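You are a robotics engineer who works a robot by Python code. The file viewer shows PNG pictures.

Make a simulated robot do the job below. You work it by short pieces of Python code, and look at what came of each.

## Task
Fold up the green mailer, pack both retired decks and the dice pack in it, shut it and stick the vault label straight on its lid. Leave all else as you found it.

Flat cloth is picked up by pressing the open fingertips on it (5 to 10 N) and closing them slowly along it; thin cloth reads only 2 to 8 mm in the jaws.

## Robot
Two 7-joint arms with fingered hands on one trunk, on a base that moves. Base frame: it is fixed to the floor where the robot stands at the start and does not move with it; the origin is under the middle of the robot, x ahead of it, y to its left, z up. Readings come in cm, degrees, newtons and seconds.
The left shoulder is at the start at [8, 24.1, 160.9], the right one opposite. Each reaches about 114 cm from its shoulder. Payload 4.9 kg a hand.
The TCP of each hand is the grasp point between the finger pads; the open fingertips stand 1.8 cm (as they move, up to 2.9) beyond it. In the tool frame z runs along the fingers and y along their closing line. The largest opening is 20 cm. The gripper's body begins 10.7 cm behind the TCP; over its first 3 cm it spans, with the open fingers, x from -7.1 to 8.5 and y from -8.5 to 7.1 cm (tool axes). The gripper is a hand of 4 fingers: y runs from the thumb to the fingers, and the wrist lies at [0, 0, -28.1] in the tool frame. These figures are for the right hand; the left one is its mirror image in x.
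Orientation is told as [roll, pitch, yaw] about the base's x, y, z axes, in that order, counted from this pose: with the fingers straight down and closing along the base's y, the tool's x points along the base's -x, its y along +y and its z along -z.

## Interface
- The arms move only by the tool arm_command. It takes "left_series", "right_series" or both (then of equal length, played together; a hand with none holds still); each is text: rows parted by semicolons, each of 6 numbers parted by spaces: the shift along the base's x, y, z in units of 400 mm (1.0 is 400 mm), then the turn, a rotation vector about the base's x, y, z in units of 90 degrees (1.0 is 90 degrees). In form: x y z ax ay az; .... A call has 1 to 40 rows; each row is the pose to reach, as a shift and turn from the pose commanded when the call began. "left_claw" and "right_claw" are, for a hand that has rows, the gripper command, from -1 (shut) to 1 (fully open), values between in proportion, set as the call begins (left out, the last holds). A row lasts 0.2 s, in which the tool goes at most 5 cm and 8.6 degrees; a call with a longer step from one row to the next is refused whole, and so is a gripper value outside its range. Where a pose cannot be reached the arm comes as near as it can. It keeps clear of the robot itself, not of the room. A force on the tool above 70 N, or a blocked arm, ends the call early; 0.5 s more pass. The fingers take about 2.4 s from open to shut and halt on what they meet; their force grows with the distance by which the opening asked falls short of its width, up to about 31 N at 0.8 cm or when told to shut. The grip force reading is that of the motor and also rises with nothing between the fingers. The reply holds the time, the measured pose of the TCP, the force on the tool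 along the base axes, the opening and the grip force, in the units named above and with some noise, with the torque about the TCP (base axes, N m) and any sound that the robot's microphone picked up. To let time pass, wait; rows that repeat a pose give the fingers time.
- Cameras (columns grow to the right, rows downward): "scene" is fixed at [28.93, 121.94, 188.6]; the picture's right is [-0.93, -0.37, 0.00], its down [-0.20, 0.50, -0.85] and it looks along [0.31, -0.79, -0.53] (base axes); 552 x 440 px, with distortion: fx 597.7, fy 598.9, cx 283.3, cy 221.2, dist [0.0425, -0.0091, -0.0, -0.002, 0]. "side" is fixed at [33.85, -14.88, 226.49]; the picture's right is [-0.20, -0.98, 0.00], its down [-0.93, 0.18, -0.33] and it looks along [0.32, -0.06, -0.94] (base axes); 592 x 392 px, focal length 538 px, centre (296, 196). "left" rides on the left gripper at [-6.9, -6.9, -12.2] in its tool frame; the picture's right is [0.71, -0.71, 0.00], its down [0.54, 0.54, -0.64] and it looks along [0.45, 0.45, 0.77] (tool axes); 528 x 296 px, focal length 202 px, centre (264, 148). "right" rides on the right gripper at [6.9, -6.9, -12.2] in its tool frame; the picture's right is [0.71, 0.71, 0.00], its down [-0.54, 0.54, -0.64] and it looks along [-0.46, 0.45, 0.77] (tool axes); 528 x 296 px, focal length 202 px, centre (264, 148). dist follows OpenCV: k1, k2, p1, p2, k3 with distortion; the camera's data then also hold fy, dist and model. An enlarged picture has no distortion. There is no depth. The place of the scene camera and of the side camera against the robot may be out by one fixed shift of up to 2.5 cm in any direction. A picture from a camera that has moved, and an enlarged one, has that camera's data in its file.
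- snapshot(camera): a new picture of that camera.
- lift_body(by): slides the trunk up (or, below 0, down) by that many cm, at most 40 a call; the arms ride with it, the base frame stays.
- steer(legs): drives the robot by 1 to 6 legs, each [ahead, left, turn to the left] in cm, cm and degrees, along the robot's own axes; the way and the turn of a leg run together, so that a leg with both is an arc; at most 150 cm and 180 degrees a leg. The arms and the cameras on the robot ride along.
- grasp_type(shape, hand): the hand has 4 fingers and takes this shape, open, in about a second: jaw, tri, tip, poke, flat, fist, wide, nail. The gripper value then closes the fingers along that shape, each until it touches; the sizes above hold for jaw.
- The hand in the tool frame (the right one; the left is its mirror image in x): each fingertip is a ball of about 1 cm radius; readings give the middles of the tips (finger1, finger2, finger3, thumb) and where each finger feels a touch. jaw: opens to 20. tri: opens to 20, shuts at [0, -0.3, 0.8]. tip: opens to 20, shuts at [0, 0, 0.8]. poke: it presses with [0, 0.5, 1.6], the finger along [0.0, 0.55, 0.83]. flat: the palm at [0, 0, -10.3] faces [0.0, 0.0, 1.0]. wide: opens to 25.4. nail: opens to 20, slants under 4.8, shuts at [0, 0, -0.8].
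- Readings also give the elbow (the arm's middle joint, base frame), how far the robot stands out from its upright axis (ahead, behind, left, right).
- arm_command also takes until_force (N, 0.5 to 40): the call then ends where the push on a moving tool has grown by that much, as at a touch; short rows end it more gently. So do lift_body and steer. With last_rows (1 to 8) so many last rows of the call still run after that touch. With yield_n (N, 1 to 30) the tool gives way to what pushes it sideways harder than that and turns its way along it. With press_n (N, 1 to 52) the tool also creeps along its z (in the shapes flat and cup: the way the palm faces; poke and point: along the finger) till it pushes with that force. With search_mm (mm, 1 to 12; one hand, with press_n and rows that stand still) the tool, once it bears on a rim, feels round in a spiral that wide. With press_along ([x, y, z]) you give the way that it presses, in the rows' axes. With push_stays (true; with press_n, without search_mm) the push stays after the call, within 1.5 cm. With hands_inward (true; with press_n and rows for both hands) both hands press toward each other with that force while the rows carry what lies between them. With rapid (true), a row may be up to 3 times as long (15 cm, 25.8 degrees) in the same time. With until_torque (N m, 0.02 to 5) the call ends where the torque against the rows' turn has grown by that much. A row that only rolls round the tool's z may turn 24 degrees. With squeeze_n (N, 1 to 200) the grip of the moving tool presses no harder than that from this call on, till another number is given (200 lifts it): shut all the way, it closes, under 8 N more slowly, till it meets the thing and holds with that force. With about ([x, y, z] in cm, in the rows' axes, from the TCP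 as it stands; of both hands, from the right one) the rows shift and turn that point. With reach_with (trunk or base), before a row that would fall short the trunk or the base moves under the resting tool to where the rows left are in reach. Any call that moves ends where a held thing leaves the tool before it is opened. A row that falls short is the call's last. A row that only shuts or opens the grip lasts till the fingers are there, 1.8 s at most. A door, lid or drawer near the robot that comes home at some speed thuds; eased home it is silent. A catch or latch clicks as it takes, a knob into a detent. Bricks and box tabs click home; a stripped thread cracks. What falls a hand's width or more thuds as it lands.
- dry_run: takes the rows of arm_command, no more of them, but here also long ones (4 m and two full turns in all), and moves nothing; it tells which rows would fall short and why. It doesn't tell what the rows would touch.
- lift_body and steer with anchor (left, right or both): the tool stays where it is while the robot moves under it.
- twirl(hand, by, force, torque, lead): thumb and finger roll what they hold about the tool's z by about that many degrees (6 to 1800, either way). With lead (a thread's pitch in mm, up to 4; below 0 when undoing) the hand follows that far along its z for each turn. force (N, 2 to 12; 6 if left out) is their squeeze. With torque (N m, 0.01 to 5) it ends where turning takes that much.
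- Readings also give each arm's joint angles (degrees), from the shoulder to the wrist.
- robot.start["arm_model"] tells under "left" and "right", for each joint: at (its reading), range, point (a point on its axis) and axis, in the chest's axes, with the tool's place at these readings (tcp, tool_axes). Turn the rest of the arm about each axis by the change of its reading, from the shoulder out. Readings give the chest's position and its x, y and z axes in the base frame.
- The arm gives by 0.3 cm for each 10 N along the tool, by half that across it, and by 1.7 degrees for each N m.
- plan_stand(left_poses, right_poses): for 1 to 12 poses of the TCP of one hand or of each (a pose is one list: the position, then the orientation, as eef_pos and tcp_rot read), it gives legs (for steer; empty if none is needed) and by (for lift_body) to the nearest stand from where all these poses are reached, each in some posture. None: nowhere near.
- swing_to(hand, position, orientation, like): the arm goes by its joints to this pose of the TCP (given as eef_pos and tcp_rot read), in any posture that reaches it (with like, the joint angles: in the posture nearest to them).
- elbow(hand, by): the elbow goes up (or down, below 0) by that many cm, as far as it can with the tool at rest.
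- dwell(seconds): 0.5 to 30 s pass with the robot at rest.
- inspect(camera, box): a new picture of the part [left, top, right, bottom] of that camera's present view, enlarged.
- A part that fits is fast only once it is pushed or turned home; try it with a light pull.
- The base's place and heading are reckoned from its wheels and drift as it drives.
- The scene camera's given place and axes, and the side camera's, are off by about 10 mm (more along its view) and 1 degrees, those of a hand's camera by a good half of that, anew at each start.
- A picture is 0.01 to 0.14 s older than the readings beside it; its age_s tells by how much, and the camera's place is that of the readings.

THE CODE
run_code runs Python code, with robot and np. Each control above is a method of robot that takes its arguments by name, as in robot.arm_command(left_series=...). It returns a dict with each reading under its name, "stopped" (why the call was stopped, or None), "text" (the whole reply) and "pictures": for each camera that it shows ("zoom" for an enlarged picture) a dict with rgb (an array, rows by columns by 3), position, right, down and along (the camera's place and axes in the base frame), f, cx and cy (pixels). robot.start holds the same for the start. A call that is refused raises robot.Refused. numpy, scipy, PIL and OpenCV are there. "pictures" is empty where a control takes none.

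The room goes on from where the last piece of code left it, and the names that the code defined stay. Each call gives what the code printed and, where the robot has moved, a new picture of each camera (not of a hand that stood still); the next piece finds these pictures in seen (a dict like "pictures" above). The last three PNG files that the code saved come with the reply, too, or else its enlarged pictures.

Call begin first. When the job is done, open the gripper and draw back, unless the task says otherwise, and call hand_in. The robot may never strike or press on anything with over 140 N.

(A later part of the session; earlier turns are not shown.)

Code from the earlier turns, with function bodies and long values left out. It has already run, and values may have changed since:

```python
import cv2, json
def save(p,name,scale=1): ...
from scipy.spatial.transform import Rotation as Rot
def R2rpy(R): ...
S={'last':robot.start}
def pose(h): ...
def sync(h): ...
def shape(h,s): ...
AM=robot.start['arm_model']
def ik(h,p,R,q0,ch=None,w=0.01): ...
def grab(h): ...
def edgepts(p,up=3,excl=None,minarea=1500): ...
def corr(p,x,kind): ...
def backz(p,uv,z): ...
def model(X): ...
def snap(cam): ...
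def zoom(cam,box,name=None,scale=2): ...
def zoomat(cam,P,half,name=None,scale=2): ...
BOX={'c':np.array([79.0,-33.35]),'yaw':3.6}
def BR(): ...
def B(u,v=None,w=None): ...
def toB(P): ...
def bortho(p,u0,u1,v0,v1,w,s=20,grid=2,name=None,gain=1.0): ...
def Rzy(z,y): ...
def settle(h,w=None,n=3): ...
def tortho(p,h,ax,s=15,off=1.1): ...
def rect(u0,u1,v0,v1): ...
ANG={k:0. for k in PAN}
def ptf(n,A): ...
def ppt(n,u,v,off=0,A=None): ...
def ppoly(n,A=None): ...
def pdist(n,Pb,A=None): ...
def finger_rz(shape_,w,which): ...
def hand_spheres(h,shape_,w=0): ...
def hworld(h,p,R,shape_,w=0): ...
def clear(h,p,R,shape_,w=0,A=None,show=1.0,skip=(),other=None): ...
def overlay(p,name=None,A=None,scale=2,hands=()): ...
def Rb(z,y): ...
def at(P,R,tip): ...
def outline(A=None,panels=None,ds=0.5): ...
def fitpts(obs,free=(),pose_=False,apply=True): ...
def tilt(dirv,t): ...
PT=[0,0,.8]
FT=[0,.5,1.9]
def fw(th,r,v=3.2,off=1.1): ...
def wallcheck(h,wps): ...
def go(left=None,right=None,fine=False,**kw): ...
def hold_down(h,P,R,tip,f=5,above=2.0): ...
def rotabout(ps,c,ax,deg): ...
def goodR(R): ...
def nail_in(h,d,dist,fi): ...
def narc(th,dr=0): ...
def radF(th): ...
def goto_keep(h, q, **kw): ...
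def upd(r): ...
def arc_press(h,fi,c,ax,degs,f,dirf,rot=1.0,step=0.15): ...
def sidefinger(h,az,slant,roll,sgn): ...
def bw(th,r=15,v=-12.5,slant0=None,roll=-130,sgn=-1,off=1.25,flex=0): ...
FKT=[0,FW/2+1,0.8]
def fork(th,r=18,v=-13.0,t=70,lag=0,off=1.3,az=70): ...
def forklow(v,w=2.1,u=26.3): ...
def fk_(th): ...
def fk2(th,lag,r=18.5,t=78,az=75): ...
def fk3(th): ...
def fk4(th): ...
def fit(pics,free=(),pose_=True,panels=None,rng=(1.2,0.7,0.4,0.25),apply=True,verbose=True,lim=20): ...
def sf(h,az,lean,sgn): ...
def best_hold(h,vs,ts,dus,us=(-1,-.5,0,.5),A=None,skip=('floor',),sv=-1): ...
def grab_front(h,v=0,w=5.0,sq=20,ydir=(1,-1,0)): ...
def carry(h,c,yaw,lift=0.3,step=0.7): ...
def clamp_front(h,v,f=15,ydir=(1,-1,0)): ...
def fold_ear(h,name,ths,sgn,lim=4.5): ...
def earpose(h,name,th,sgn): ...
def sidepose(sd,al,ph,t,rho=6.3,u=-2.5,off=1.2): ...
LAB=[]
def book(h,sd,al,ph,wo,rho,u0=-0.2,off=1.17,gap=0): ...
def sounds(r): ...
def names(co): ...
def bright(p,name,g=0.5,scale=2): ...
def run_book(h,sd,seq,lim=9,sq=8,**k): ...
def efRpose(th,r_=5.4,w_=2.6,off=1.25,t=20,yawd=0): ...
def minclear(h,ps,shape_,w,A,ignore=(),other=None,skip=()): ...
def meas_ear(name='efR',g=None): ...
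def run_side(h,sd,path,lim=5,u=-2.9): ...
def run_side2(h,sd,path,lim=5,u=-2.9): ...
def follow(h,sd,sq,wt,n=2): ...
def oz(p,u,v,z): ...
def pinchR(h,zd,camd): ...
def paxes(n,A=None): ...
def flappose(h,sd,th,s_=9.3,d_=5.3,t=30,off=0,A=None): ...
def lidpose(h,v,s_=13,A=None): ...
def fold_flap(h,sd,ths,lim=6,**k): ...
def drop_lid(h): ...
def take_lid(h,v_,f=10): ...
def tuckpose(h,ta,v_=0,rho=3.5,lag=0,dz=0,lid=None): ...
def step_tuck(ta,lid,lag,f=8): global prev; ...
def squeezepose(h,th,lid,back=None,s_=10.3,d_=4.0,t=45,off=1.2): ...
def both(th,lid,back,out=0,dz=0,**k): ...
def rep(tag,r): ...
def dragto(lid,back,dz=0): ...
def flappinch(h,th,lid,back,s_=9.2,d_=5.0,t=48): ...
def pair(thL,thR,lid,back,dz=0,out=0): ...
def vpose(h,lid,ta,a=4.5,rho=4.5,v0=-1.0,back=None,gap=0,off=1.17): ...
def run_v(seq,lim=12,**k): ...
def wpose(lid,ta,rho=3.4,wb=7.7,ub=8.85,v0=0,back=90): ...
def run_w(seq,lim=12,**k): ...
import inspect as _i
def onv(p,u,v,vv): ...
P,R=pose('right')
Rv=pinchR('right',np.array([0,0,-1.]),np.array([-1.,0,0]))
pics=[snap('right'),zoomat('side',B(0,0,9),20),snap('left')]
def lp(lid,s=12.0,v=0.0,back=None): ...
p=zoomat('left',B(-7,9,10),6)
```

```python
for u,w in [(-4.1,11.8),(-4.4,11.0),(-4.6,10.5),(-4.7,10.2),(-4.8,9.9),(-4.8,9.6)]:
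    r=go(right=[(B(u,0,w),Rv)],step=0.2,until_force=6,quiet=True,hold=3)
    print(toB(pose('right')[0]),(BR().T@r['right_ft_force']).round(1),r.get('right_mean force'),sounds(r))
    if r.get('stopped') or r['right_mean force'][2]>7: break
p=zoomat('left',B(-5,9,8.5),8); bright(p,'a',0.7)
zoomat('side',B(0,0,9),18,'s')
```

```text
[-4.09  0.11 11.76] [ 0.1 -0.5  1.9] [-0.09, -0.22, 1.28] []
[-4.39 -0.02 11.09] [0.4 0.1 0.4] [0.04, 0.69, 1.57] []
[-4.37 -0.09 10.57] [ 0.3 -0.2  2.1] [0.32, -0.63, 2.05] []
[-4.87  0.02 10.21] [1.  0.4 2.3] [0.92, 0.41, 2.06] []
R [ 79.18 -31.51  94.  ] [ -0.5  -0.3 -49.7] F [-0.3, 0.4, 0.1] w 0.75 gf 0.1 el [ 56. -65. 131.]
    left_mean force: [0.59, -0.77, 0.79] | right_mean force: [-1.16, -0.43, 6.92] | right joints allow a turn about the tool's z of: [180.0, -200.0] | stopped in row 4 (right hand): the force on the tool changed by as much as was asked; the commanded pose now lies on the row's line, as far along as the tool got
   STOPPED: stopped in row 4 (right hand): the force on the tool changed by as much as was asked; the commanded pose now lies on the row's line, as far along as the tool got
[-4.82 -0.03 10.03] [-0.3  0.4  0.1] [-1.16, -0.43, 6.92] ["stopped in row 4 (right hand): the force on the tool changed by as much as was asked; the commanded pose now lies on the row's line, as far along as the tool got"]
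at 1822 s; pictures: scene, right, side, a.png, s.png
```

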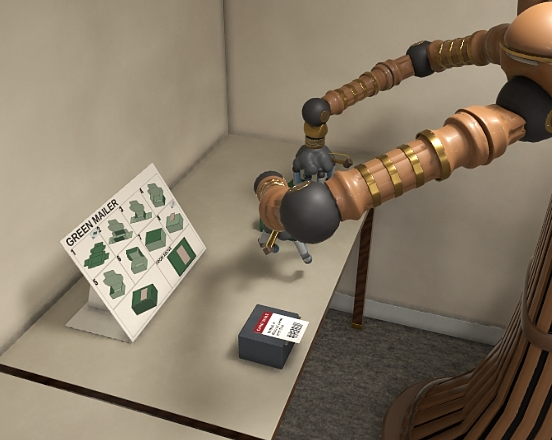

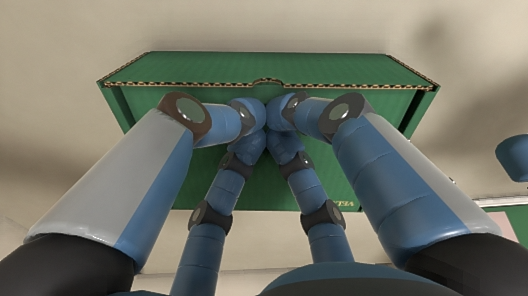

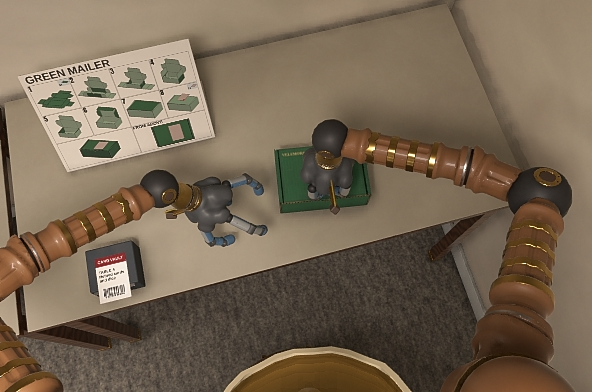

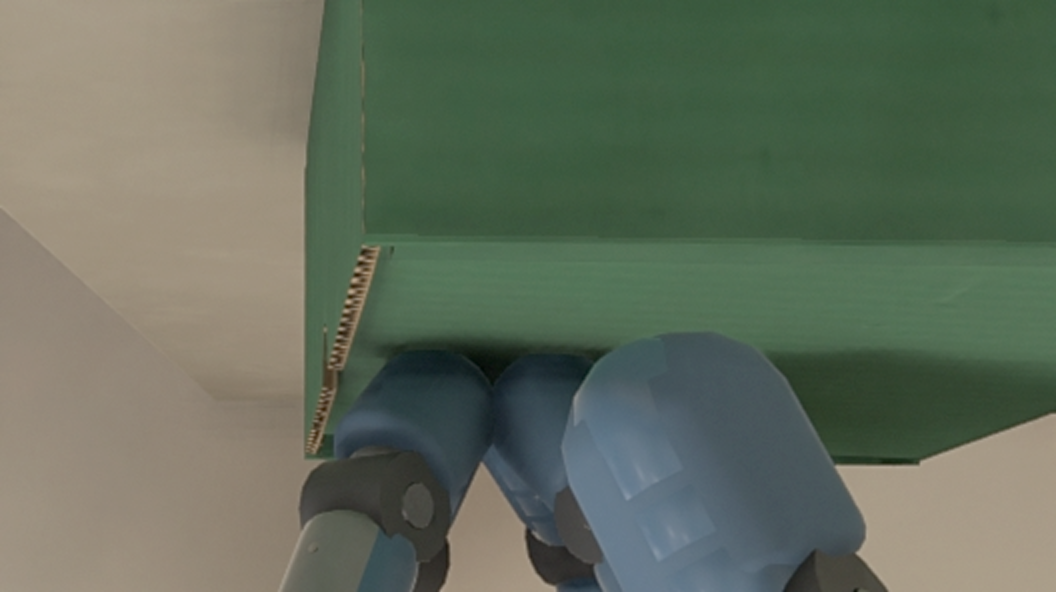

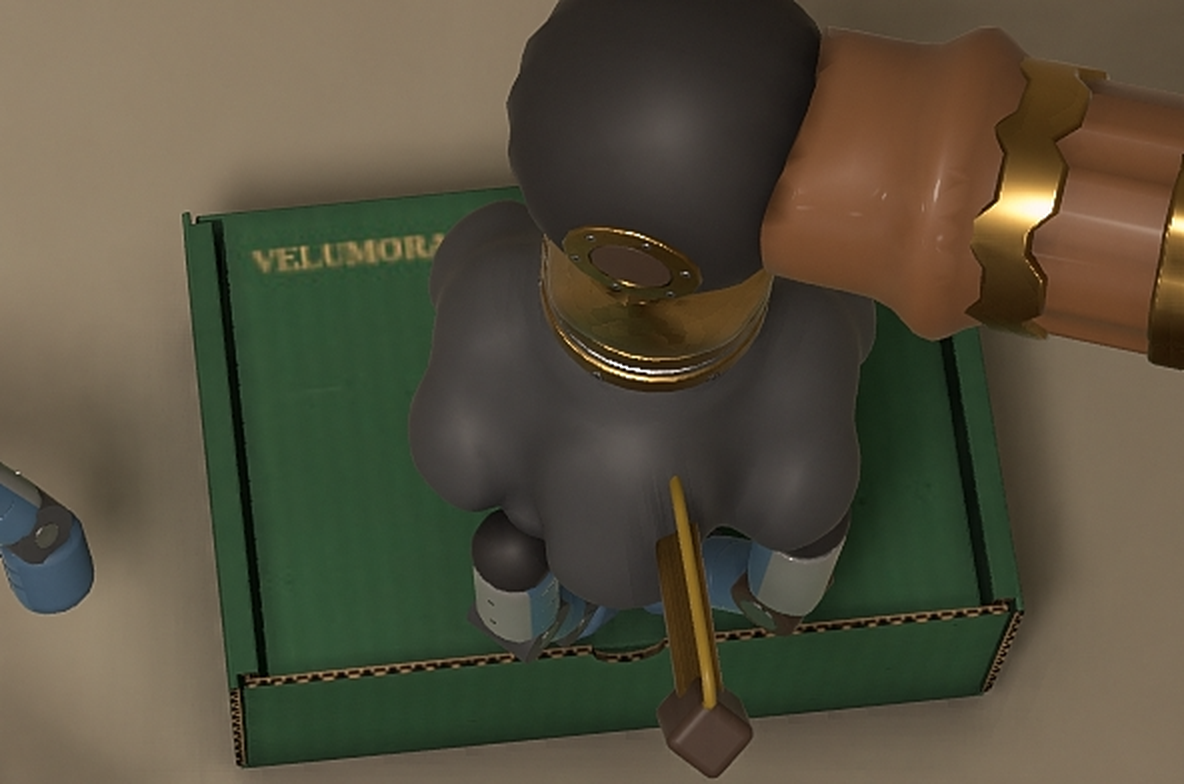

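```python
sync('right')
go(right=[(B(-4.8,0,11.5),Rv)],step=0.15)
go(right=[(B(-6,0,20),Rv)],step=1.5)
upd(robot.dwell(seconds=3))
p=zoomat('left',B(-5,9,8.5),8); bright(p,'a',0.7)
zoomat('side',B(0,0,9),18,'s')
```

```text
R [ 79.13 -31.44  95.5 ] [  0.2   0.1 -49.7] F [-0.4, 0.5, -0.8] w 0.63 gf 0.0 el [ 56. -65. 132.]
    right joints allow a turn about the tool's z of: [180.0, -200.0]
R [ 78.11 -31.53 103.92] [ -0.3  -0.2 -50.2] F [0.0, -0.4, -0.2] w 0.63 gf 0.0 el [ 56. -66. 136.]
    right joints allow a turn about the tool's z of: [160.0, -200.0]
at 1829 s; pictures: scene, right, side, a.png, s.png
```

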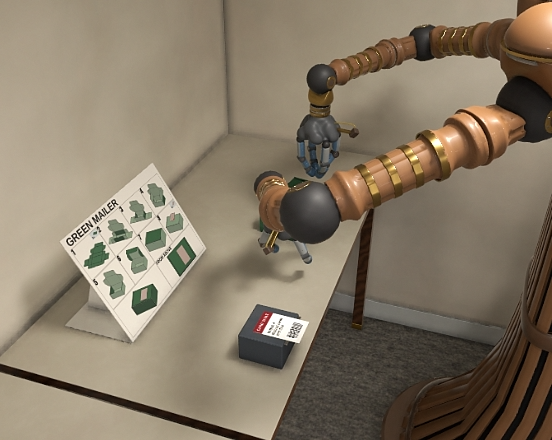

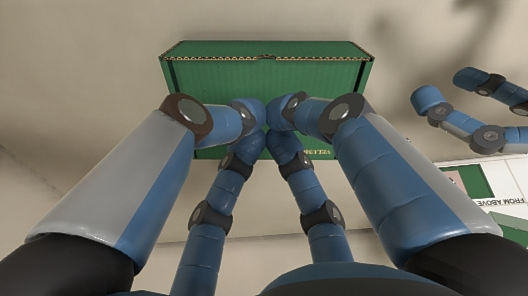

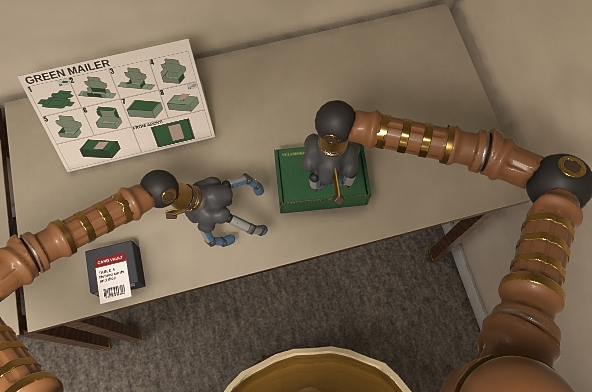

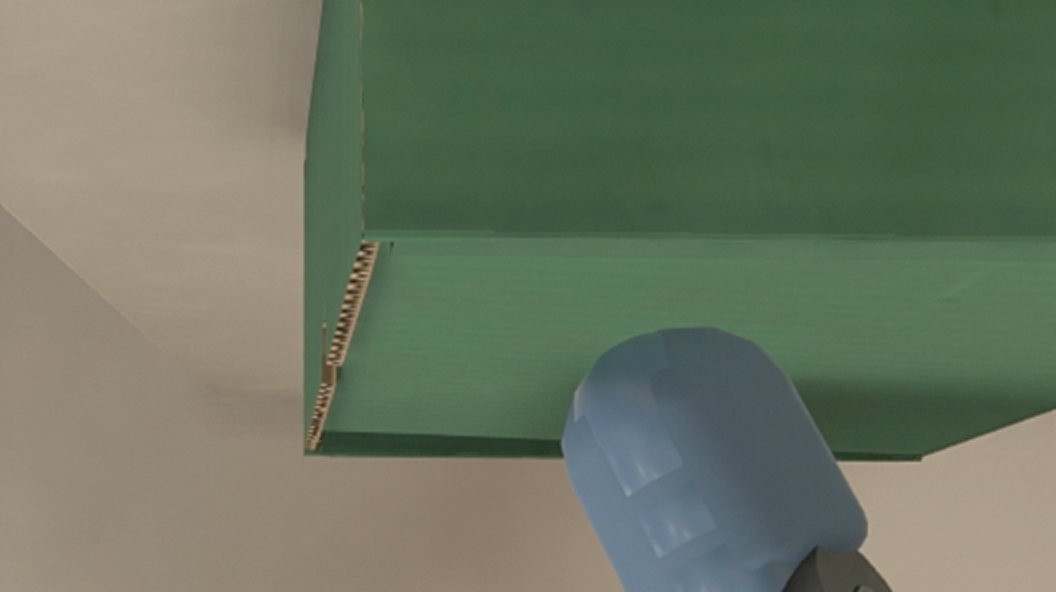

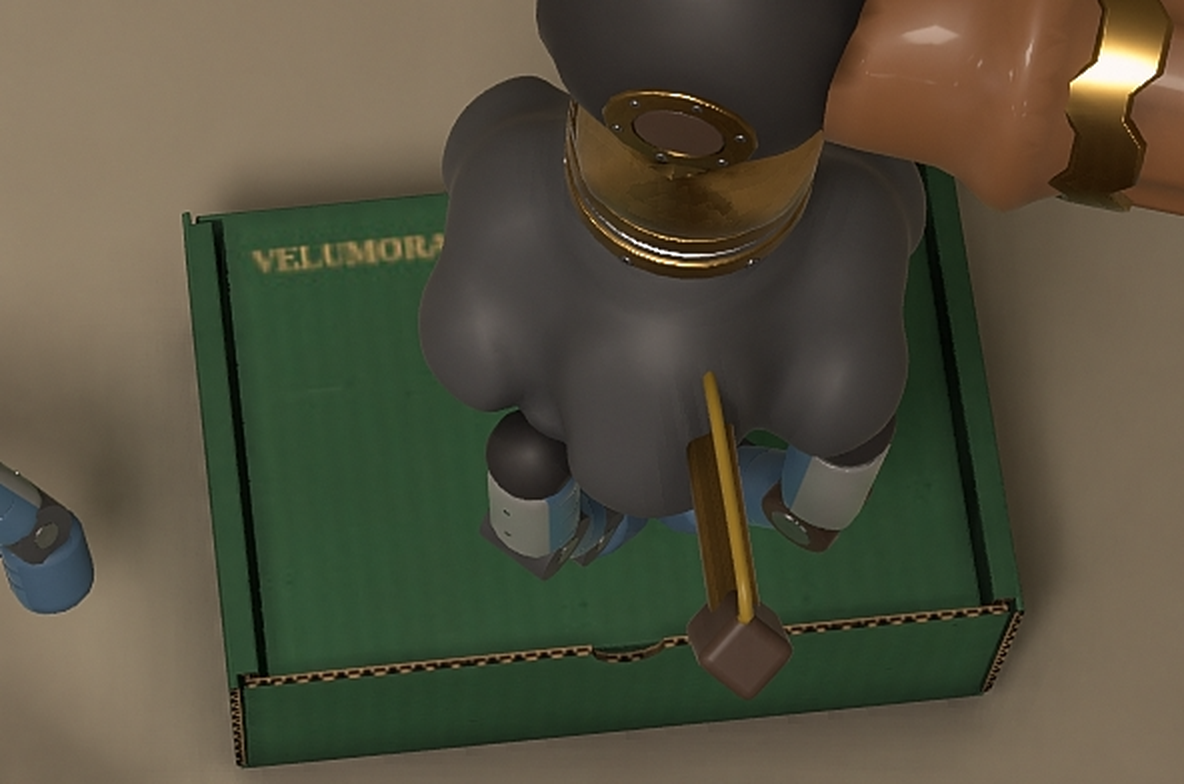

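```python
sync('left'); Pl,Rl=pose('left')
go(left=[Pl+[-3,3,14]],right=[(B(-6,-22,25),Rv)],step=2.5)
p=zoom('side',[20,30,230,180],'card')
p=zoom('side',[135,70,225,160],'card2')
p=zoom('side',[70,225,160,315],'lab')
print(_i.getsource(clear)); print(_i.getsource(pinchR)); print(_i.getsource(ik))
print(type(FKT), FKT if not hasattr(FKT,'shape') else FKT.shape)
```

```text
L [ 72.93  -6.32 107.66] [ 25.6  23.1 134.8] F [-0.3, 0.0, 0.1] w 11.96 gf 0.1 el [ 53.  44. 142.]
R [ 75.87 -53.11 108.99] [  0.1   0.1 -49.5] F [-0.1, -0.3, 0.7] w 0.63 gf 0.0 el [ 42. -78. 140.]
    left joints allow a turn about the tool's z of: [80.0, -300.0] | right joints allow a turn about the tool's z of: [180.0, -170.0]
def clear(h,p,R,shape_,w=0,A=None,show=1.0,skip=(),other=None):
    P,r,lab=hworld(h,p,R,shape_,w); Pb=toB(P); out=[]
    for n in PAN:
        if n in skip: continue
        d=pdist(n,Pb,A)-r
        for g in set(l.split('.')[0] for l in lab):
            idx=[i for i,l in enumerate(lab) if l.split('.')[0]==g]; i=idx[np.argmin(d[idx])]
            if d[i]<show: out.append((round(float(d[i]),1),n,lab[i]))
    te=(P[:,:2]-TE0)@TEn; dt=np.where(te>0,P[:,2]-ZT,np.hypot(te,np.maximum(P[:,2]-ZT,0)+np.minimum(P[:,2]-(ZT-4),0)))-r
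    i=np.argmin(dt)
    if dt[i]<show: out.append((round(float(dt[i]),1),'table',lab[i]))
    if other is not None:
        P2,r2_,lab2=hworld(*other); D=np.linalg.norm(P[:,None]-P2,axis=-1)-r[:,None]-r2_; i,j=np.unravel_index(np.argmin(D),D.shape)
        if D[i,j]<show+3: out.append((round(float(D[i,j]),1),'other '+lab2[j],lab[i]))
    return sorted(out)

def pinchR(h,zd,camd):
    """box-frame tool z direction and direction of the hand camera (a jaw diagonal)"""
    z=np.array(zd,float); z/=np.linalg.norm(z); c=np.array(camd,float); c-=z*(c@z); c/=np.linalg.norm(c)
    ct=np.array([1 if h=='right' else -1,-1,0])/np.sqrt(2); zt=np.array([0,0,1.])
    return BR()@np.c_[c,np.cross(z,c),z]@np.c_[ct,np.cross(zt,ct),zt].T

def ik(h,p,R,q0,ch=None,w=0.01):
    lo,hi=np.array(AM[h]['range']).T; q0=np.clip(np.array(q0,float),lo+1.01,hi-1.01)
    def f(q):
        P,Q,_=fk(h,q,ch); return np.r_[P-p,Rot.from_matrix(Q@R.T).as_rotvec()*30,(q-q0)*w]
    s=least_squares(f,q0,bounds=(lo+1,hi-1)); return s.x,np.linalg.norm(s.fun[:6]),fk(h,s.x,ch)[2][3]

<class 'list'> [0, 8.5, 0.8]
at 1832 s; pictures: scene, right, left, side, card.png, card2.png, lab.png
```

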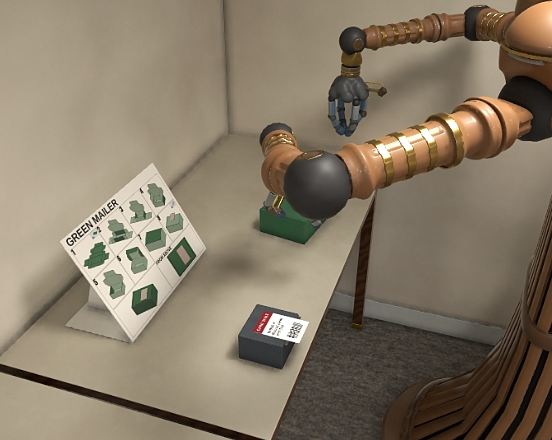

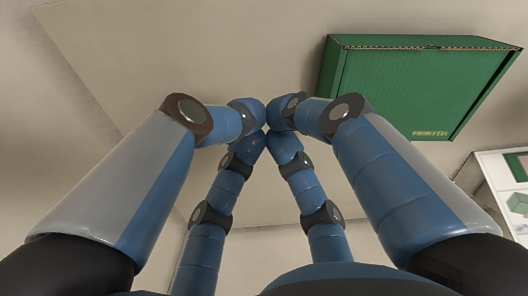

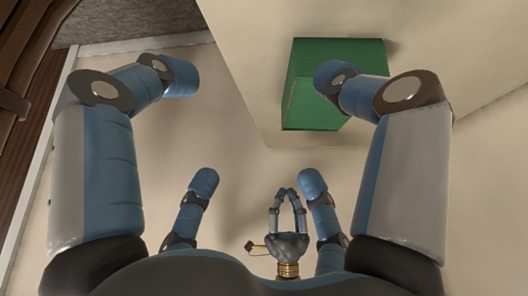

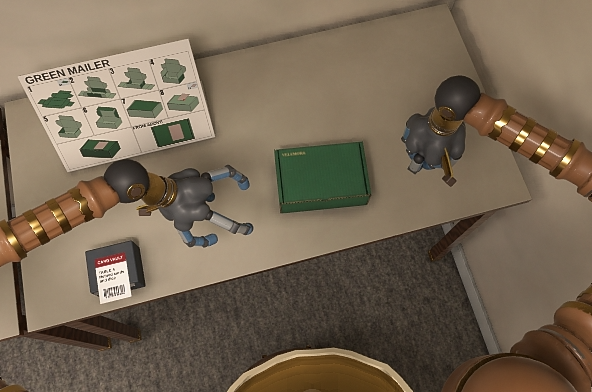

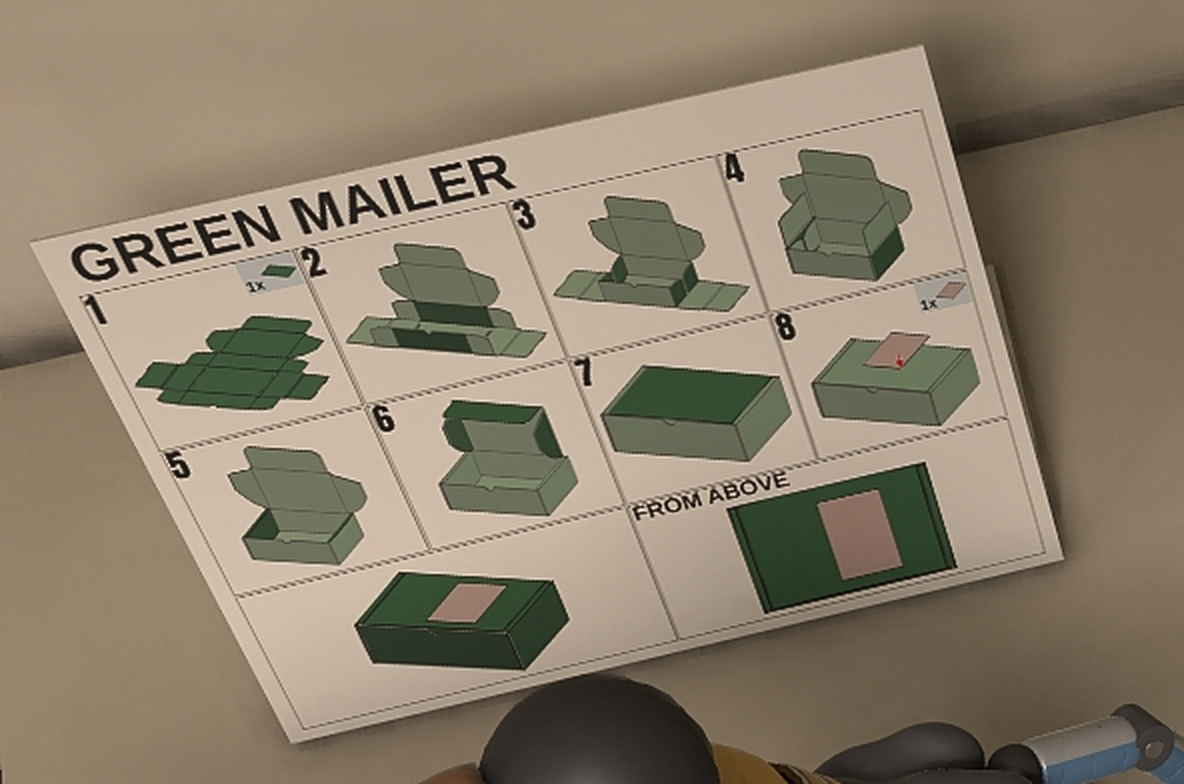

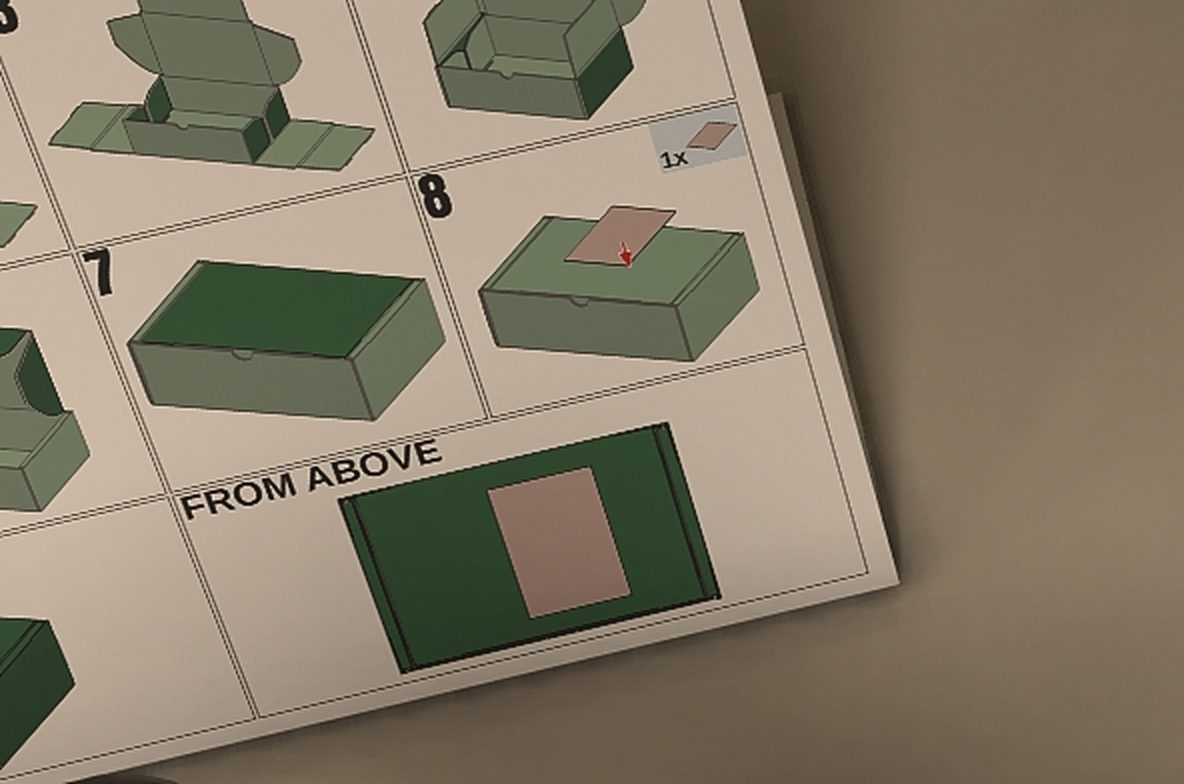

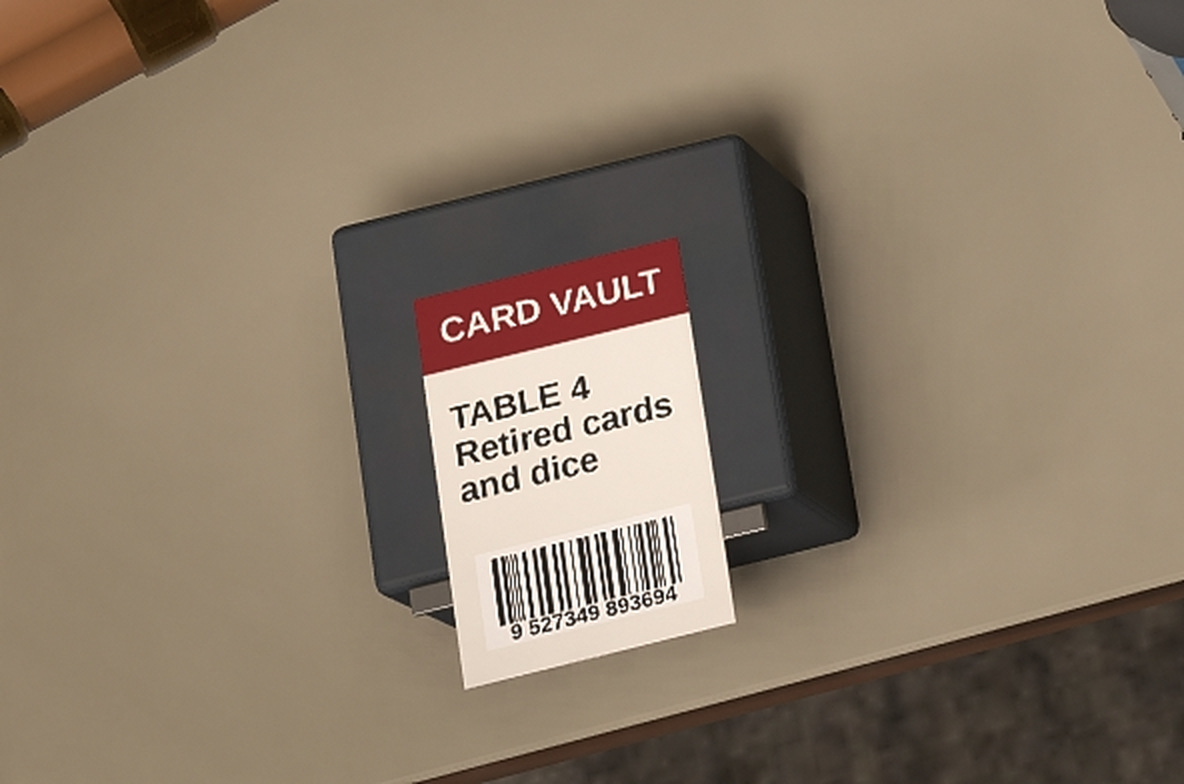

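```python
print(FT)
for s in ['jaw','tip','nail']:
    for w in [0,2,4,8]:
        try: print(s,w,np.round(finger_rz(s,w,'thumb'),1).tolist())
        except Exception as e: print(s,e)
```

```text
[0, 0.5, 1.9]
jaw 0 [[5.8, -11.0], [4.8, -4.5], [2.6, -1.3], [1.0, 0.8]]
jaw 2 [[5.8, -11.0], [6.0, -4.5], [3.7, -1.3], [2.0, 0.8]]
jaw 4 [[5.8, -11.0], [7.1, -4.6], [4.8, -1.2], [3.0, 0.8]]
jaw 8 [[5.8, -11.0], [8.6, -5.0], [6.6, -1.4], [5.0, 0.8]]
tip 0 [[5.8, -11.0], [4.8, -4.5], [2.6, -1.3], [1.0, 0.8]]
tip 2 [[5.8, -11.0], [6.0, -4.5], [3.7, -1.3], [2.0, 0.8]]
tip 4 [[5.8, -11.0], [7.1, -4.6], [4.8, -1.2], [3.0, 0.8]]
tip 8 [[5.8, -11.0], [8.6, -5.0], [6.6, -1.4], [5.0, 0.8]]
nail 0 [[5.8, -11.0], [6.2, -4.4], [3.6, -1.4], [1.0, -0.8]]
nail 2 [[5.8, -11.0], [7.1, -4.6], [4.6, -1.4], [2.0, -0.8]]
nail 4 [[5.8, -11.0], [8.0, -4.8], [5.6, -1.4], [3.0, -0.8]]
nail 8 [[5.8, -11.0], [8.6, -5.0], [6.6, -1.4], [5.0, 0.8]]
at 1832 s; pictures: none, as the robot has not moved
```

```python
def Rlab(th,yaw,h='left',roll=0):
    t,y=np.radians([th,yaw]); z=np.array([np.cos(t)*np.cos(y),np.cos(t)*np.sin(y),-np.sin(t)])
    R=pinchR(h,BR().T@z,np.array([0,0,1.]))
    return Rot.from_rotvec(z*np.radians(roll)).as_matrix()@R
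LABn=(LAB[2]+LAB[3])/2; LABf=(LAB[0]+LAB[1])/2; dl=(LABf-LABn); dl[2]=0; dl/=np.linalg.norm(dl); lyaw=np.degrees(np.arctan2(dl[1],dl[0])); print(LABn,lyaw)
q0=np.array(S['last']['left_joint angles']); print(q0, AM['left']['range'])
targets={'look':at(LABn-dl*8+[0,0,5],Rlab(15,lyaw),PT),'pick':at(LABn+dl*1.2,Rlab(0,lyaw),PT),'place':at(B(-4.5,-2,12),Rlab(20,BOX['yaw']),PT),'placeback':at(B(-12,-2,10),Rlab(10,BOX['yaw']),PT)}
rng_=np.random.default_rng(0); lo,hi=np.array(AM['left']['range']).T
for k,(P,R) in targets.items():
    print(k,P,R2rpy(R))
    seen_=[]
    for i in range(12):
        q,e,el=ik('left',P,R,q0 if i==0 else np.clip(q0+rng_.normal(0,60,7),lo+5,hi-5))
        if e<0.3 : print('  ',i,q.round(0),el.round(0))
```

```text
[61.03 24.7  91.61] 2.6877654227188326
[  53.6   84.4 -107.8  115.6   99.4  -48.9  -86.8] [[-107.0, 107.0], [-66.0, 124.0], [-147.0, 147.0], [2.0, 147.0], [-164.0, 164.0], [-115.0, 115.0], [-172.0, 172.0]]
look [52.26 24.29 96.82] [-69.25 -43.08  78.18]
   1 [ 70. -44.   4. 128.  79. -70.  44.] [ 14. -16. 112.]
   2 [106. -45.  -7. 128.  69. -96.  37.] [ 32. -17. 113.]
   9 [106. -45.  -7. 128.  69. -96.  37.] [ 32. -17. 113.]
pick [61.42 24.72 91.61] [-90.   -45.    92.69]
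   3 [ 83. -36. -10. 107.  91. -71.  25.] [ 21. -12. 109.]
place [ 78.57 -33.43  96.24] [-62.76 -41.64  65.97]
   0 [ -21.   82. -141.   93.   20.  -92.  -80.] [ 64.  -7. 138.]
   1 [  -1.   58. -116.   93.  -12.  -94. -112.] [ 61.   6. 122.]
   2 [  -5.   65. -122.   93.   -4.  -96. -104.] [ 63.   3. 126.]
   3 [ -24.   85. -144.   93.   23.  -91.  -76.] [ 63.  -9. 140.]
   4 [ 70. -57. -65.  93. 158.   1. -77.] [ 14. -25. 121.]
   5 [  83.   -9. -133.   93.  118.   52.   15.] [ 26.   1. 104.]
   6 [ 63. -43. -77.  93. 102.  17.  -6.] [ 14. -18. 114.]
   7 [  -6.   67. -123.   93.   -2.  -96. -102.] [ 63.   3. 127.]
   8 [ -22.   83. -143.   93.   21.  -92.  -78.] [ 63.  -8. 139.]
   9 [ -25.   85. -146.   93.   25.  -90.  -74.] [ 63. -10. 140.]
   10 [-86.  85. 146.  93.  69. -39. -26.] [ 29. -33. 140.]
   11 [  -8.   69. -125.   93.    1.  -96.  -99.] [ 64.   1. 129.]
placeback [ 71.06 -32.76  94.11] [-76.   -44.14  75.  ]
   0 [ -30.   76. -146.   91.   19. -107.  -71.] [ 59. -13. 133.]
   1 [ -10.   58. -126.   91.  -16. -107. -100.] [ 59.   1. 121.]
   2 [ -30.   76. -146.   91.   20. -107.  -71.] [ 59. -13. 133.]
   3 [ -22.   -0.  -42.   91.  -78.  -60. -142.] [ 25.   7. 103.]
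   4 [  14.   22. -102.   91.  -59.  -82. -133.] [ 40.  11. 105.]
   5 [ 65. -61. -51.  91. 120. -23. -40.] [ 11. -25. 124.]
   6 [ -30.   76. -146.   91.   19. -107.  -71.] [ 59. -13. 133.]
   7 [ -30.   76. -146.   91.   19. -107.  -71.] [ 59. -13. 133.]
   8 [  69.    0. -133.   91.  -78.  -60. -142.] [ 26.   7. 103.]
   9 [ -16.   64. -132.   91.   -4. -109.  -90.] [ 60.  -3. 125.]
   10 [ -30.   76. -146.   91.   19. -107.  -71.] [ 59. -13. 133.]
   11 [ -26.   73. -142.   91.   14. -108.  -76.] [ 60. -10. 131.]
at 1832 s; pictures: none, as the robot has not moved
```

```python
def best_ik(h,P,R,d,n=10,q0=None):
    lo,hi=np.array(AM[h]['range']).T; out=[]
    if q0 is None: q0=np.array(S['last'][h+'_joint angles'])
    for i in range(n):
        q,e,el=ik(h,P-d,R,q0 if i==0 else np.clip(q0+rng_.normal(0,45,7),lo+5,hi-5))
        if e<0.3: out.append((np.min(np.minimum(q-lo,hi-q)),q,el+d))
    return out
for d in [(-15,0,0),(-15,0,-15),(-25,0,0),(-25,0,-15),(-20,0,-25),(-15,10,-15),(-30,0,-25)]:
    d=np.array(d,float); print('shift',d)
    for k in ['pick','place']:
        o=best_ik('left',*targets[k],d,n=8)
        if o:
            print('  ',k,'first',o[0][1].round(0),o[0][2].round(0),end=' | ')
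            m=max(o,key=lambda a:a[0]); print('best %.0f'%m[0],m[1].round(0),m[2].round(0))
        else: print('  ',k,None)
```

```text
shift [-15.   0.   0.]
   pick first [  93.   53. -146.   99.  -84.  -56.  -93.] [  9.  45. 118.] | best 38 [ 69. -24. -24.  99.  94. -44.  26.] [  5.  -4. 105.]
   place first [ -16.   81. -140.   75.   16.  -74.  -87.] [ 50.  -4. 137.] | best 26 [ -6.  28. -59.  75. 138.  59.  31.] [ 31.   5. 109.]
shift [-15.   0. -15.]
   pick first [  84.   73. -146.  122.  -65.  -69. -101.] [ 16.  52. 116.] | best 1 [  84.   73. -146.  122.  -65.  -69. -101.] [ 16.  52. 116.]
   place first [ -10.   95. -132.   92.   22.  -78.  -94.] [ 52.  -0. 133.] | best 31 [   2.   76. -110.   92.    4.  -84. -117.] [ 52.   8. 120.]
shift [-25.   0.   0.]
   pick first [  64.   63. -146.   90.  -63.  -72.  -84.] [ 18.  44. 124.] | best 15 [  92.   42. -129.   90.   91.   40.   87.] [  1.  39. 112.]
   place first [ -18.   79. -141.   57.   18.  -59.  -90.] [ 39.  -5. 135.] | best 48 [  -6.   59.  -99.   57.  -13.  -60. -120.] [ 36.   3. 123.]
shift [-25.   0. -15.]
   pick first [  62.   82. -146.  112.  -50.  -79.  -89.] [ 21.  48. 123.] | best 17 [ 90. -22. -52. 112.  64. -40.  57.] [ 2. -3. 90.]
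   place first [ -10.   93. -133.   76.   22.  -65.  -99.] [ 42.  -0. 132.] | best 40 [  -0.   76. -107.   76.    5.  -70. -121.] [ 42.   6. 120.]
shift [-20.   0. -25.]
   pick first [  65.   94. -146.  129.  -46.  -83.  -92.] [ 25.  50. 122.] | best 6 [  72.   89. -141.  129.  -49.  -77.  -98.] [ 20.  52. 118.]
   place first [  -6.  103. -128.   91.   28.  -73. -101.] [ 47.   3. 130.] | best 33 [   5.   74.  -94.   91.    3.  -82. -134.] [ 47.  10. 109.]
shift [-15.  10. -15.]
   pick first [  72.   68. -146.  124.  -59.  -81. -110.] [ 23.  58. 112.] | best 1 [  72.   68. -146.  124.  -59.  -81. -110.] [ 23.  58. 112.]
   place first [ -22.   93. -133.   77.   30.  -74.  -97.] [ 49.   1. 132.] | best 34 [ -13.   79. -111.   77.   11.  -81. -114.] [ 50.   7. 122.]
shift [-30.   0. -25.]
   pick first [  56.   97. -143.  118.  -37.  -79.  -85.] [ 21.  46. 124.] | best 23 [  84.   63. -117.  118.  -44.  -47. -124.] [  2.  49. 100.]
   place first [  -8.  100. -129.   74.   29.  -60. -107.] [ 37.   1. 127.] | best 39 [  -1.   85. -106.   74.   15.  -66. -125.] [ 38.   6. 118.]
at 1832 s; pictures: none, as the robot has not moved
```

```python
tR={'look':at(LABn-dl*8+[0,0,5],Rlab(15,lyaw,'right'),PT),'pick':at(LABn+dl*1.2,Rlab(0,lyaw,'right'),PT),'place':at(B(-4.5,-2,12),Rlab(20,BOX['yaw'],'right'),PT),'placeback':at(B(-12,-2,10),Rlab(10,BOX['yaw'],'right'),PT)}
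print(S['last']['right_joint angles'], AM['right']['range'])
for d in [(0,0,0),(-15,0,0),(-15,13,0),(-15,13,-15),(-25,13,0),(-25,13,-15),(-20,20,-15)]:
    d=np.array(d,float); print('shift',d)
    for k in ['pick','place','placeback']:
        o=best_ik('right',*tR[k],d,n=6)
        if o:
            print('  ',k,'first',o[0][1].round(0),o[0][2].round(0),end=' | ')
            m=max(o,key=lambda a:a[0]); print('best %.0f'%m[0],m[1].round(0),m[2].round(0))
        else: print('  ',k,None)
```

```text
[70.2, 81.3, -96.6, 112.1, 79.4, -86.9, 2.2] [[-107.0, 107.0], [-66.0, 124.0], [-147.0, 147.0], [2.0, 147.0], [-164.0, 164.0], [-115.0, 115.0], [-172.0, 172.0]]
shift [0. 0. 0.]
   pick first [  76.  -33. -125.   44.   50.   66.   70.] [ 20. -11. 111.] | best 30 [  74.  -35. -117.   43.   43.   64.   72.] [ 20. -10. 112.]
   place first [  40.   74. -146.  119.  -22.  -93.  -96.] [ 57. -63. 132.] | best 1 [  40.   74. -146.  119.  -22.  -93.  -96.] [ 57. -63. 132.]
   placeback first [ 92. -61. -27. 116.  69. -58.  17.] [ 27.  -0. 122.] | best 5 [ 92. -61. -27. 116.  69. -58.  17.] [ 27.  -0. 122.]
shift [-15.   0.   0.]
   pick first [ -60.   59. -146.   23.   33.  -81.  -85.] [ 25.  -5. 121.] | best 1 [ -59.   59. -146.   24.   33.  -81.  -85.] [ 25.  -5. 121.]
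   place first [  26.   84. -146.  102.   -8.  -78.  -84.] [ 49. -55. 139.] | best 7 [100. -42. -67. 102.  23. -32.  67.] [ 17. -10. 113.]
   placeback first [  33.   71. -146.  103.  -27.  -92.  -90.] [ 44. -58. 130.] | best 25 [ 82. -39. -52. 103.  61. -26.  39.] [  8. -12. 111.]
shift [-15.  13.   0.]
   pick first [  77.  -21. -118.   64.   56.   47.   66.] [  8.  -6. 106.] | best 33 [  74.  -24. -110.   64.   49.   44.   69.] [  7.  -5. 107.]
   place first [  43.   84. -146.  102.  -21.  -68.  -86.] [ 42. -53. 139.] | best 12 [  55.   75. -135.  102.  -26.  -62. -102.] [ 35. -58. 133.]
   placeback first [  55.   71. -146.  103.  -42.  -77.  -92.] [ 34. -57. 129.] | best 44 [ 53. -16. -33. 103.  50. -19.  75.] [  5. -16. 103.]
shift [-15.  13. -15.]
   pick first [  63.  -25. -104.   88.   71.   38.   38.] [ 3. -5. 92.] | best 41 [  63.  -25. -104.   88.   71.   38.   38.] [ 3. -5. 92.]
   place first [  41.  105. -146.  118.  -10.  -69.  -81.] [ 43. -52. 141.] | best 29 [ 65.   6. -60. 118.   3. -51. 139.] [ 15. -29.  88.]
   placeback first [  50.   92. -146.  123.  -28.  -85.  -89.] [ 39. -57. 130.] | best 21 [ 86. -27. -57. 123.  32. -42.  82.] [11. -6. 91.]
shift [-25.  13.   0.]
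   pick first [ 100.  -27. -131.   51.   46.   42.   74.] [  6.  -3. 109.] | best 40 [-21.  36. -77.  51. 122.  75.  70.] [ 22. -11. 112.]
   place first [  35.   85. -146.   87.  -16.  -58.  -80.] [ 36. -48. 140.] | best 23 [ 41.  14. -43.  87.  -4. -28. 149.] [ 11. -32. 105.]
   placeback first [  41.   76. -146.   91.  -31.  -73.  -82.] [ 32. -51. 133.] | best 3 [104. -15. -81.  91.  49. -20.  70.] [  5. -15. 104.]
shift [-25.  13. -15.]
   pick first [  83.  -30. -114.   79.   66.   30.   42.] [-0. -1. 94.] | best 24 [  83.  -30. -114.   79.   66.   30.   42.] [-0. -1. 94.]
   place first [  35.  104. -146.  103.   -6.  -58.  -79.] [ 36. -48. 140.] | best 41 [  2.  15.   6. 103.   3. -48. 131.] [ 14. -26.  90.]
   placeback first [  40.   95. -146.  110.  -20.  -77.  -82.] [ 34. -52. 133.] | best 26 [ 81.   6. -78. 110.  -2. -31. 143.] [  3. -29.  88.]
shift [-20.  20. -15.]
   pick first [ 62. -23. -96.  94.  78.  30.  33.] [-1.  0. 91.] | best 43 [ 62. -23. -96.  94.  78.  30.  33.] [-1.  0. 91.]
   place first [  45.  105. -146.  108.  -14.  -58.  -79.] [ 36. -47. 141.] | best 32 [ 61.  17. -54. 108.  10. -48. 140.] [ 14. -29.  90.]
   placeback first [  53.   95. -146.  115.  -30.  -74.  -84.] [ 32. -52. 133.] | best 33 [ 71.  -4. -51. 114.  26. -36. 108.] [  6. -16.  88.]
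at 1832 s; pictures: none, as the robot has not moved
```

```python
for d in [(-20,25,-10),(-20,35,-10),(-20,45,-10),(-25,35,-10),(-25,35,-20),(-20,45,-20),(-28,45,-15)]:
    d=np.array(d,float); print('shift',d)
    for k in ['look','pick']:
        o=best_ik('left',*targets[k],d,n=4,q0=np.array([0,80,-120,90,0,-80,-100.]))
        if o:
            print('  ',k,'first',o[0][1].round(0),o[0][2].round(0),end=' | ')
            m=max(o,key=lambda a:a[0]); print('best %.0f'%m[0],m[1].round(0),m[2].round(0))
        else: print('  ',k,None)
print(robot.plan_stand(left_poses=[list(targets[k][0])+list(R2rpy(targets[k][1])) for k in ['look','pick']])['text'])
```

```text
shift [-20.  25. -10.]
   look first [  28.   79. -145.  134.  -18. -114.  -96.] [ 43.  54. 126.] | best 8 [  47.   65. -139.  134.  -34. -103. -120.] [ 32.  62. 115.]
   pick first [  28.   71. -146.  111.  -33. -108.  -94.] [ 41.  53. 120.] | best 13 [  59.   48. -134.  111.  -59.  -80. -120.] [ 22.  61. 105.]
shift [-20.  35. -10.]
   look first [  26.   65. -131.  128.  -23. -114. -114.] [ 40.  60. 116.] | best 4 [  31.   59. -129.  128.  -29. -111. -122.] [ 37.  62. 112.]
   pick first [  11.   72. -143.  105.  -19. -114.  -90.] [ 45.  51. 120.] | best 15 [  30.   56. -131.  105.  -44. -100. -113.] [ 36.  61. 110.]
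shift [-20.  45. -10.]
   look first [  16.   55. -119.  118.  -25. -114. -123.] [ 39.  62. 110.] | best 1 [  16.   55. -119.  118.  -25. -114. -123.] [ 39.  62. 110.]
   pick first [   0.   69. -135.   97.  -14. -113.  -93.] [ 44.  53. 119.] | best 21 [  23.   42. -115.   97.  -51.  -94. -124.] [ 32.  63. 103.]
shift [-25.  35. -10.]
   look first [  15.   80. -135.  123.   -6. -112.  -95.] [ 41.  54. 126.] | best 15 [  37.   54. -124.  124.  -32. -100. -129.] [ 29.  64. 109.]
   pick first [  12.   73. -141.  100.  -18. -107.  -90.] [ 40.  51. 121.] | best 28 [   7.   -7.  -35.  100.  -86.  -31. -144.] [-3. 43. 92.]
shift [-25.  35. -20.]
   look first [  17.   89. -128.  133.    3. -114.  -98.] [ 42.  55. 124.] | best 9 [  35.   58. -114.  133.  -25. -106. -137.] [ 31.  64. 102.]
   pick first [  15.   82. -136.  113.  -15. -109.  -95.] [ 42.  54. 118.] | best 34 [  45.   42. -113.  113.  -52.  -80. -138.] [22. 63. 93.]
shift [-20.  45. -20.]
   look first [ -13.  102. -137.  128.   33. -114.  -71.] [ 46.  43. 134.] | best 1 [  19.   47. -106.  128.  -33. -114. -145.] [35. 62. 96.]
   pick first [   9.   70. -125.  109.  -22. -114. -109.] [ 45.  59. 110.] | best 13 [   9.   -2.  -55.  109.  -76.  -51. -159.] [ 5. 52. 82.]
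shift [-28.  45. -15.]
   look first [   6.   81. -124.  117.    3. -111. -101.] [ 40.  57. 123.] | best 8 [  -4.   94. -135.  117.   19. -107.  -82.] [ 40.  49. 132.]
   pick first [   3.   75. -131.   95.  -12. -105.  -96.] [ 38.  55. 118.] | best 34 [  24.   40. -102.   95.  -52.  -81. -132.] [23. 63. 97.]
legs: []
by: 0.0
at 1832 s; pictures: scene, side
```

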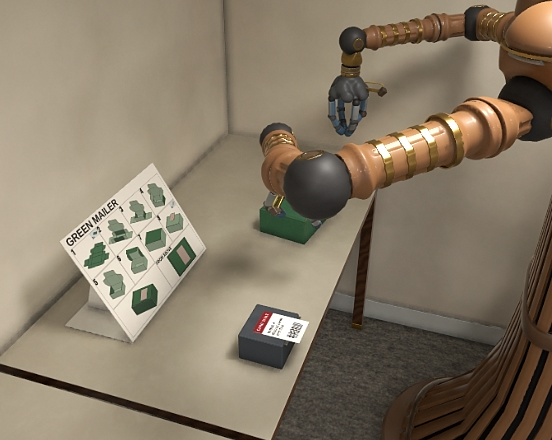

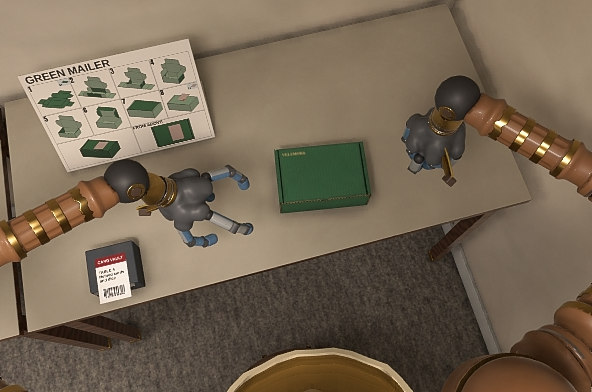

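```python
targets['look']=at(LABn-dl*5+[0,0,2],Rlab(5,lyaw),PT)
targets['out']=at(LABn-dl*9+[0,0,3],Rlab(0,lyaw),PT)
for d in [(-35,20,0),(-35,30,-10),(-42,20,-10),(-42,30,-10),(-42,30,-20),(-50,25,-15)]:
    d=np.array(d,float); print('shift',d)
    for k in ['look','pick','out']:
        o=best_ik('left',*targets[k],d,n=1,q0=np.array([15,70,-115,90,-10,-80,-110.]))
        print('  ',k,*( (o[0][1].round(0),o[0][2].round(0)) if o else [None]))
```

```text
shift [-35.  20.   0.]
   look [  34.   67. -142.   95.  -34.  -87.  -91.] [ 23.  51. 127.]
   pick [  29.   63. -140.   79.  -37.  -83.  -85.] [ 24.  47. 124.]
   out [  34.   66. -146.   97.  -39.  -96.  -90.] [ 23.  50. 126.]
shift [-35.  30. -10.]
   look [  28.   70. -132.  105.  -27.  -93. -103.] [ 26.  57. 119.]
   pick [  25.   68. -131.   91.  -31.  -88.  -98.] [ 27.  55. 118.]
   out [  27.   69. -135.  107.  -32. -101. -103.] [ 26.  57. 119.]
shift [-42.  20. -10.]
   look [  37.   75. -133.  100.  -29.  -80.  -98.] [ 18.  53. 123.]
   pick [  31.   71. -132.   84.  -33.  -76.  -92.] [ 19.  50. 120.]
   out [  37.   74. -137.  103.  -34.  -89.  -97.] [ 17.  53. 122.]
shift [-42.  30. -10.]
   look [  27.   71. -128.   96.  -25.  -85. -103.] [ 20.  56. 120.]
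   pick [  22.   68. -127.   80.  -29.  -79.  -96.] [ 21.  53. 118.]
   out [  27.   70. -131.   99.  -30.  -93. -101.] [ 20.  56. 119.]
shift [-42.  30. -20.]
   look [  30.   78. -122.  107.  -19.  -87. -109.] [ 21.  59. 116.]
   pick [  26.   75. -123.   93.  -25.  -81. -104.] [ 22.  56. 114.]
   out [  30.   77. -125.  111.  -25.  -94. -108.] [ 21.  59. 115.]
shift [-50.  25. -15.]
   look [  30.   76. -124.   92.  -22.  -74. -103.] [ 12.  54. 119.]
   pick [  24.   73. -124.   75.  -28.  -68.  -95.] [ 13.  50. 117.]
   out [  31.   76. -127.   97.  -28.  -81. -101.] [ 12.  55. 119.]
at 1832 s; pictures: none, as the robot has not moved
```

```python
sync('left'); Pl,Rl=pose('left')
Rlook=Rot.from_euler('z',-65,degrees=True).as_matrix()@Rl
print(ik('left',np.array([62,28,122.]),Rlook,S['last']['left_joint angles']))
go(left=[Pl+[0,3,10],(np.array([62,28,122.]),Rlook)],step=3,astep=5,lw=20)
p=snap('left'); print(p['position'],p['along']); save(cv2.resize(p['rgb'][::-1,::-1].copy(),None,fx=2,fy=2),'back.png')
```

```text
(array([  73.71,   93.33,  -95.12,  107.38,  118.84, -104.6 , -169.78]), np.float64(0.02447070939935448), array([ 40.29,  52.36, 149.39]))
L [ 62.05  27.92 122.13] [25.6 23.1 70. ] F [-0.3, 0.2, 0.4] w 20.0 gf 0.2 el [ 40.  53. 149.]
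    left joints allow a turn about the tool's z of: [0.0, -160.0]
[ 77.46  33.21 126.8 ] [-0.9  -0.33 -0.27]
at 1836 s; pictures: scene, left, side, back.png
```

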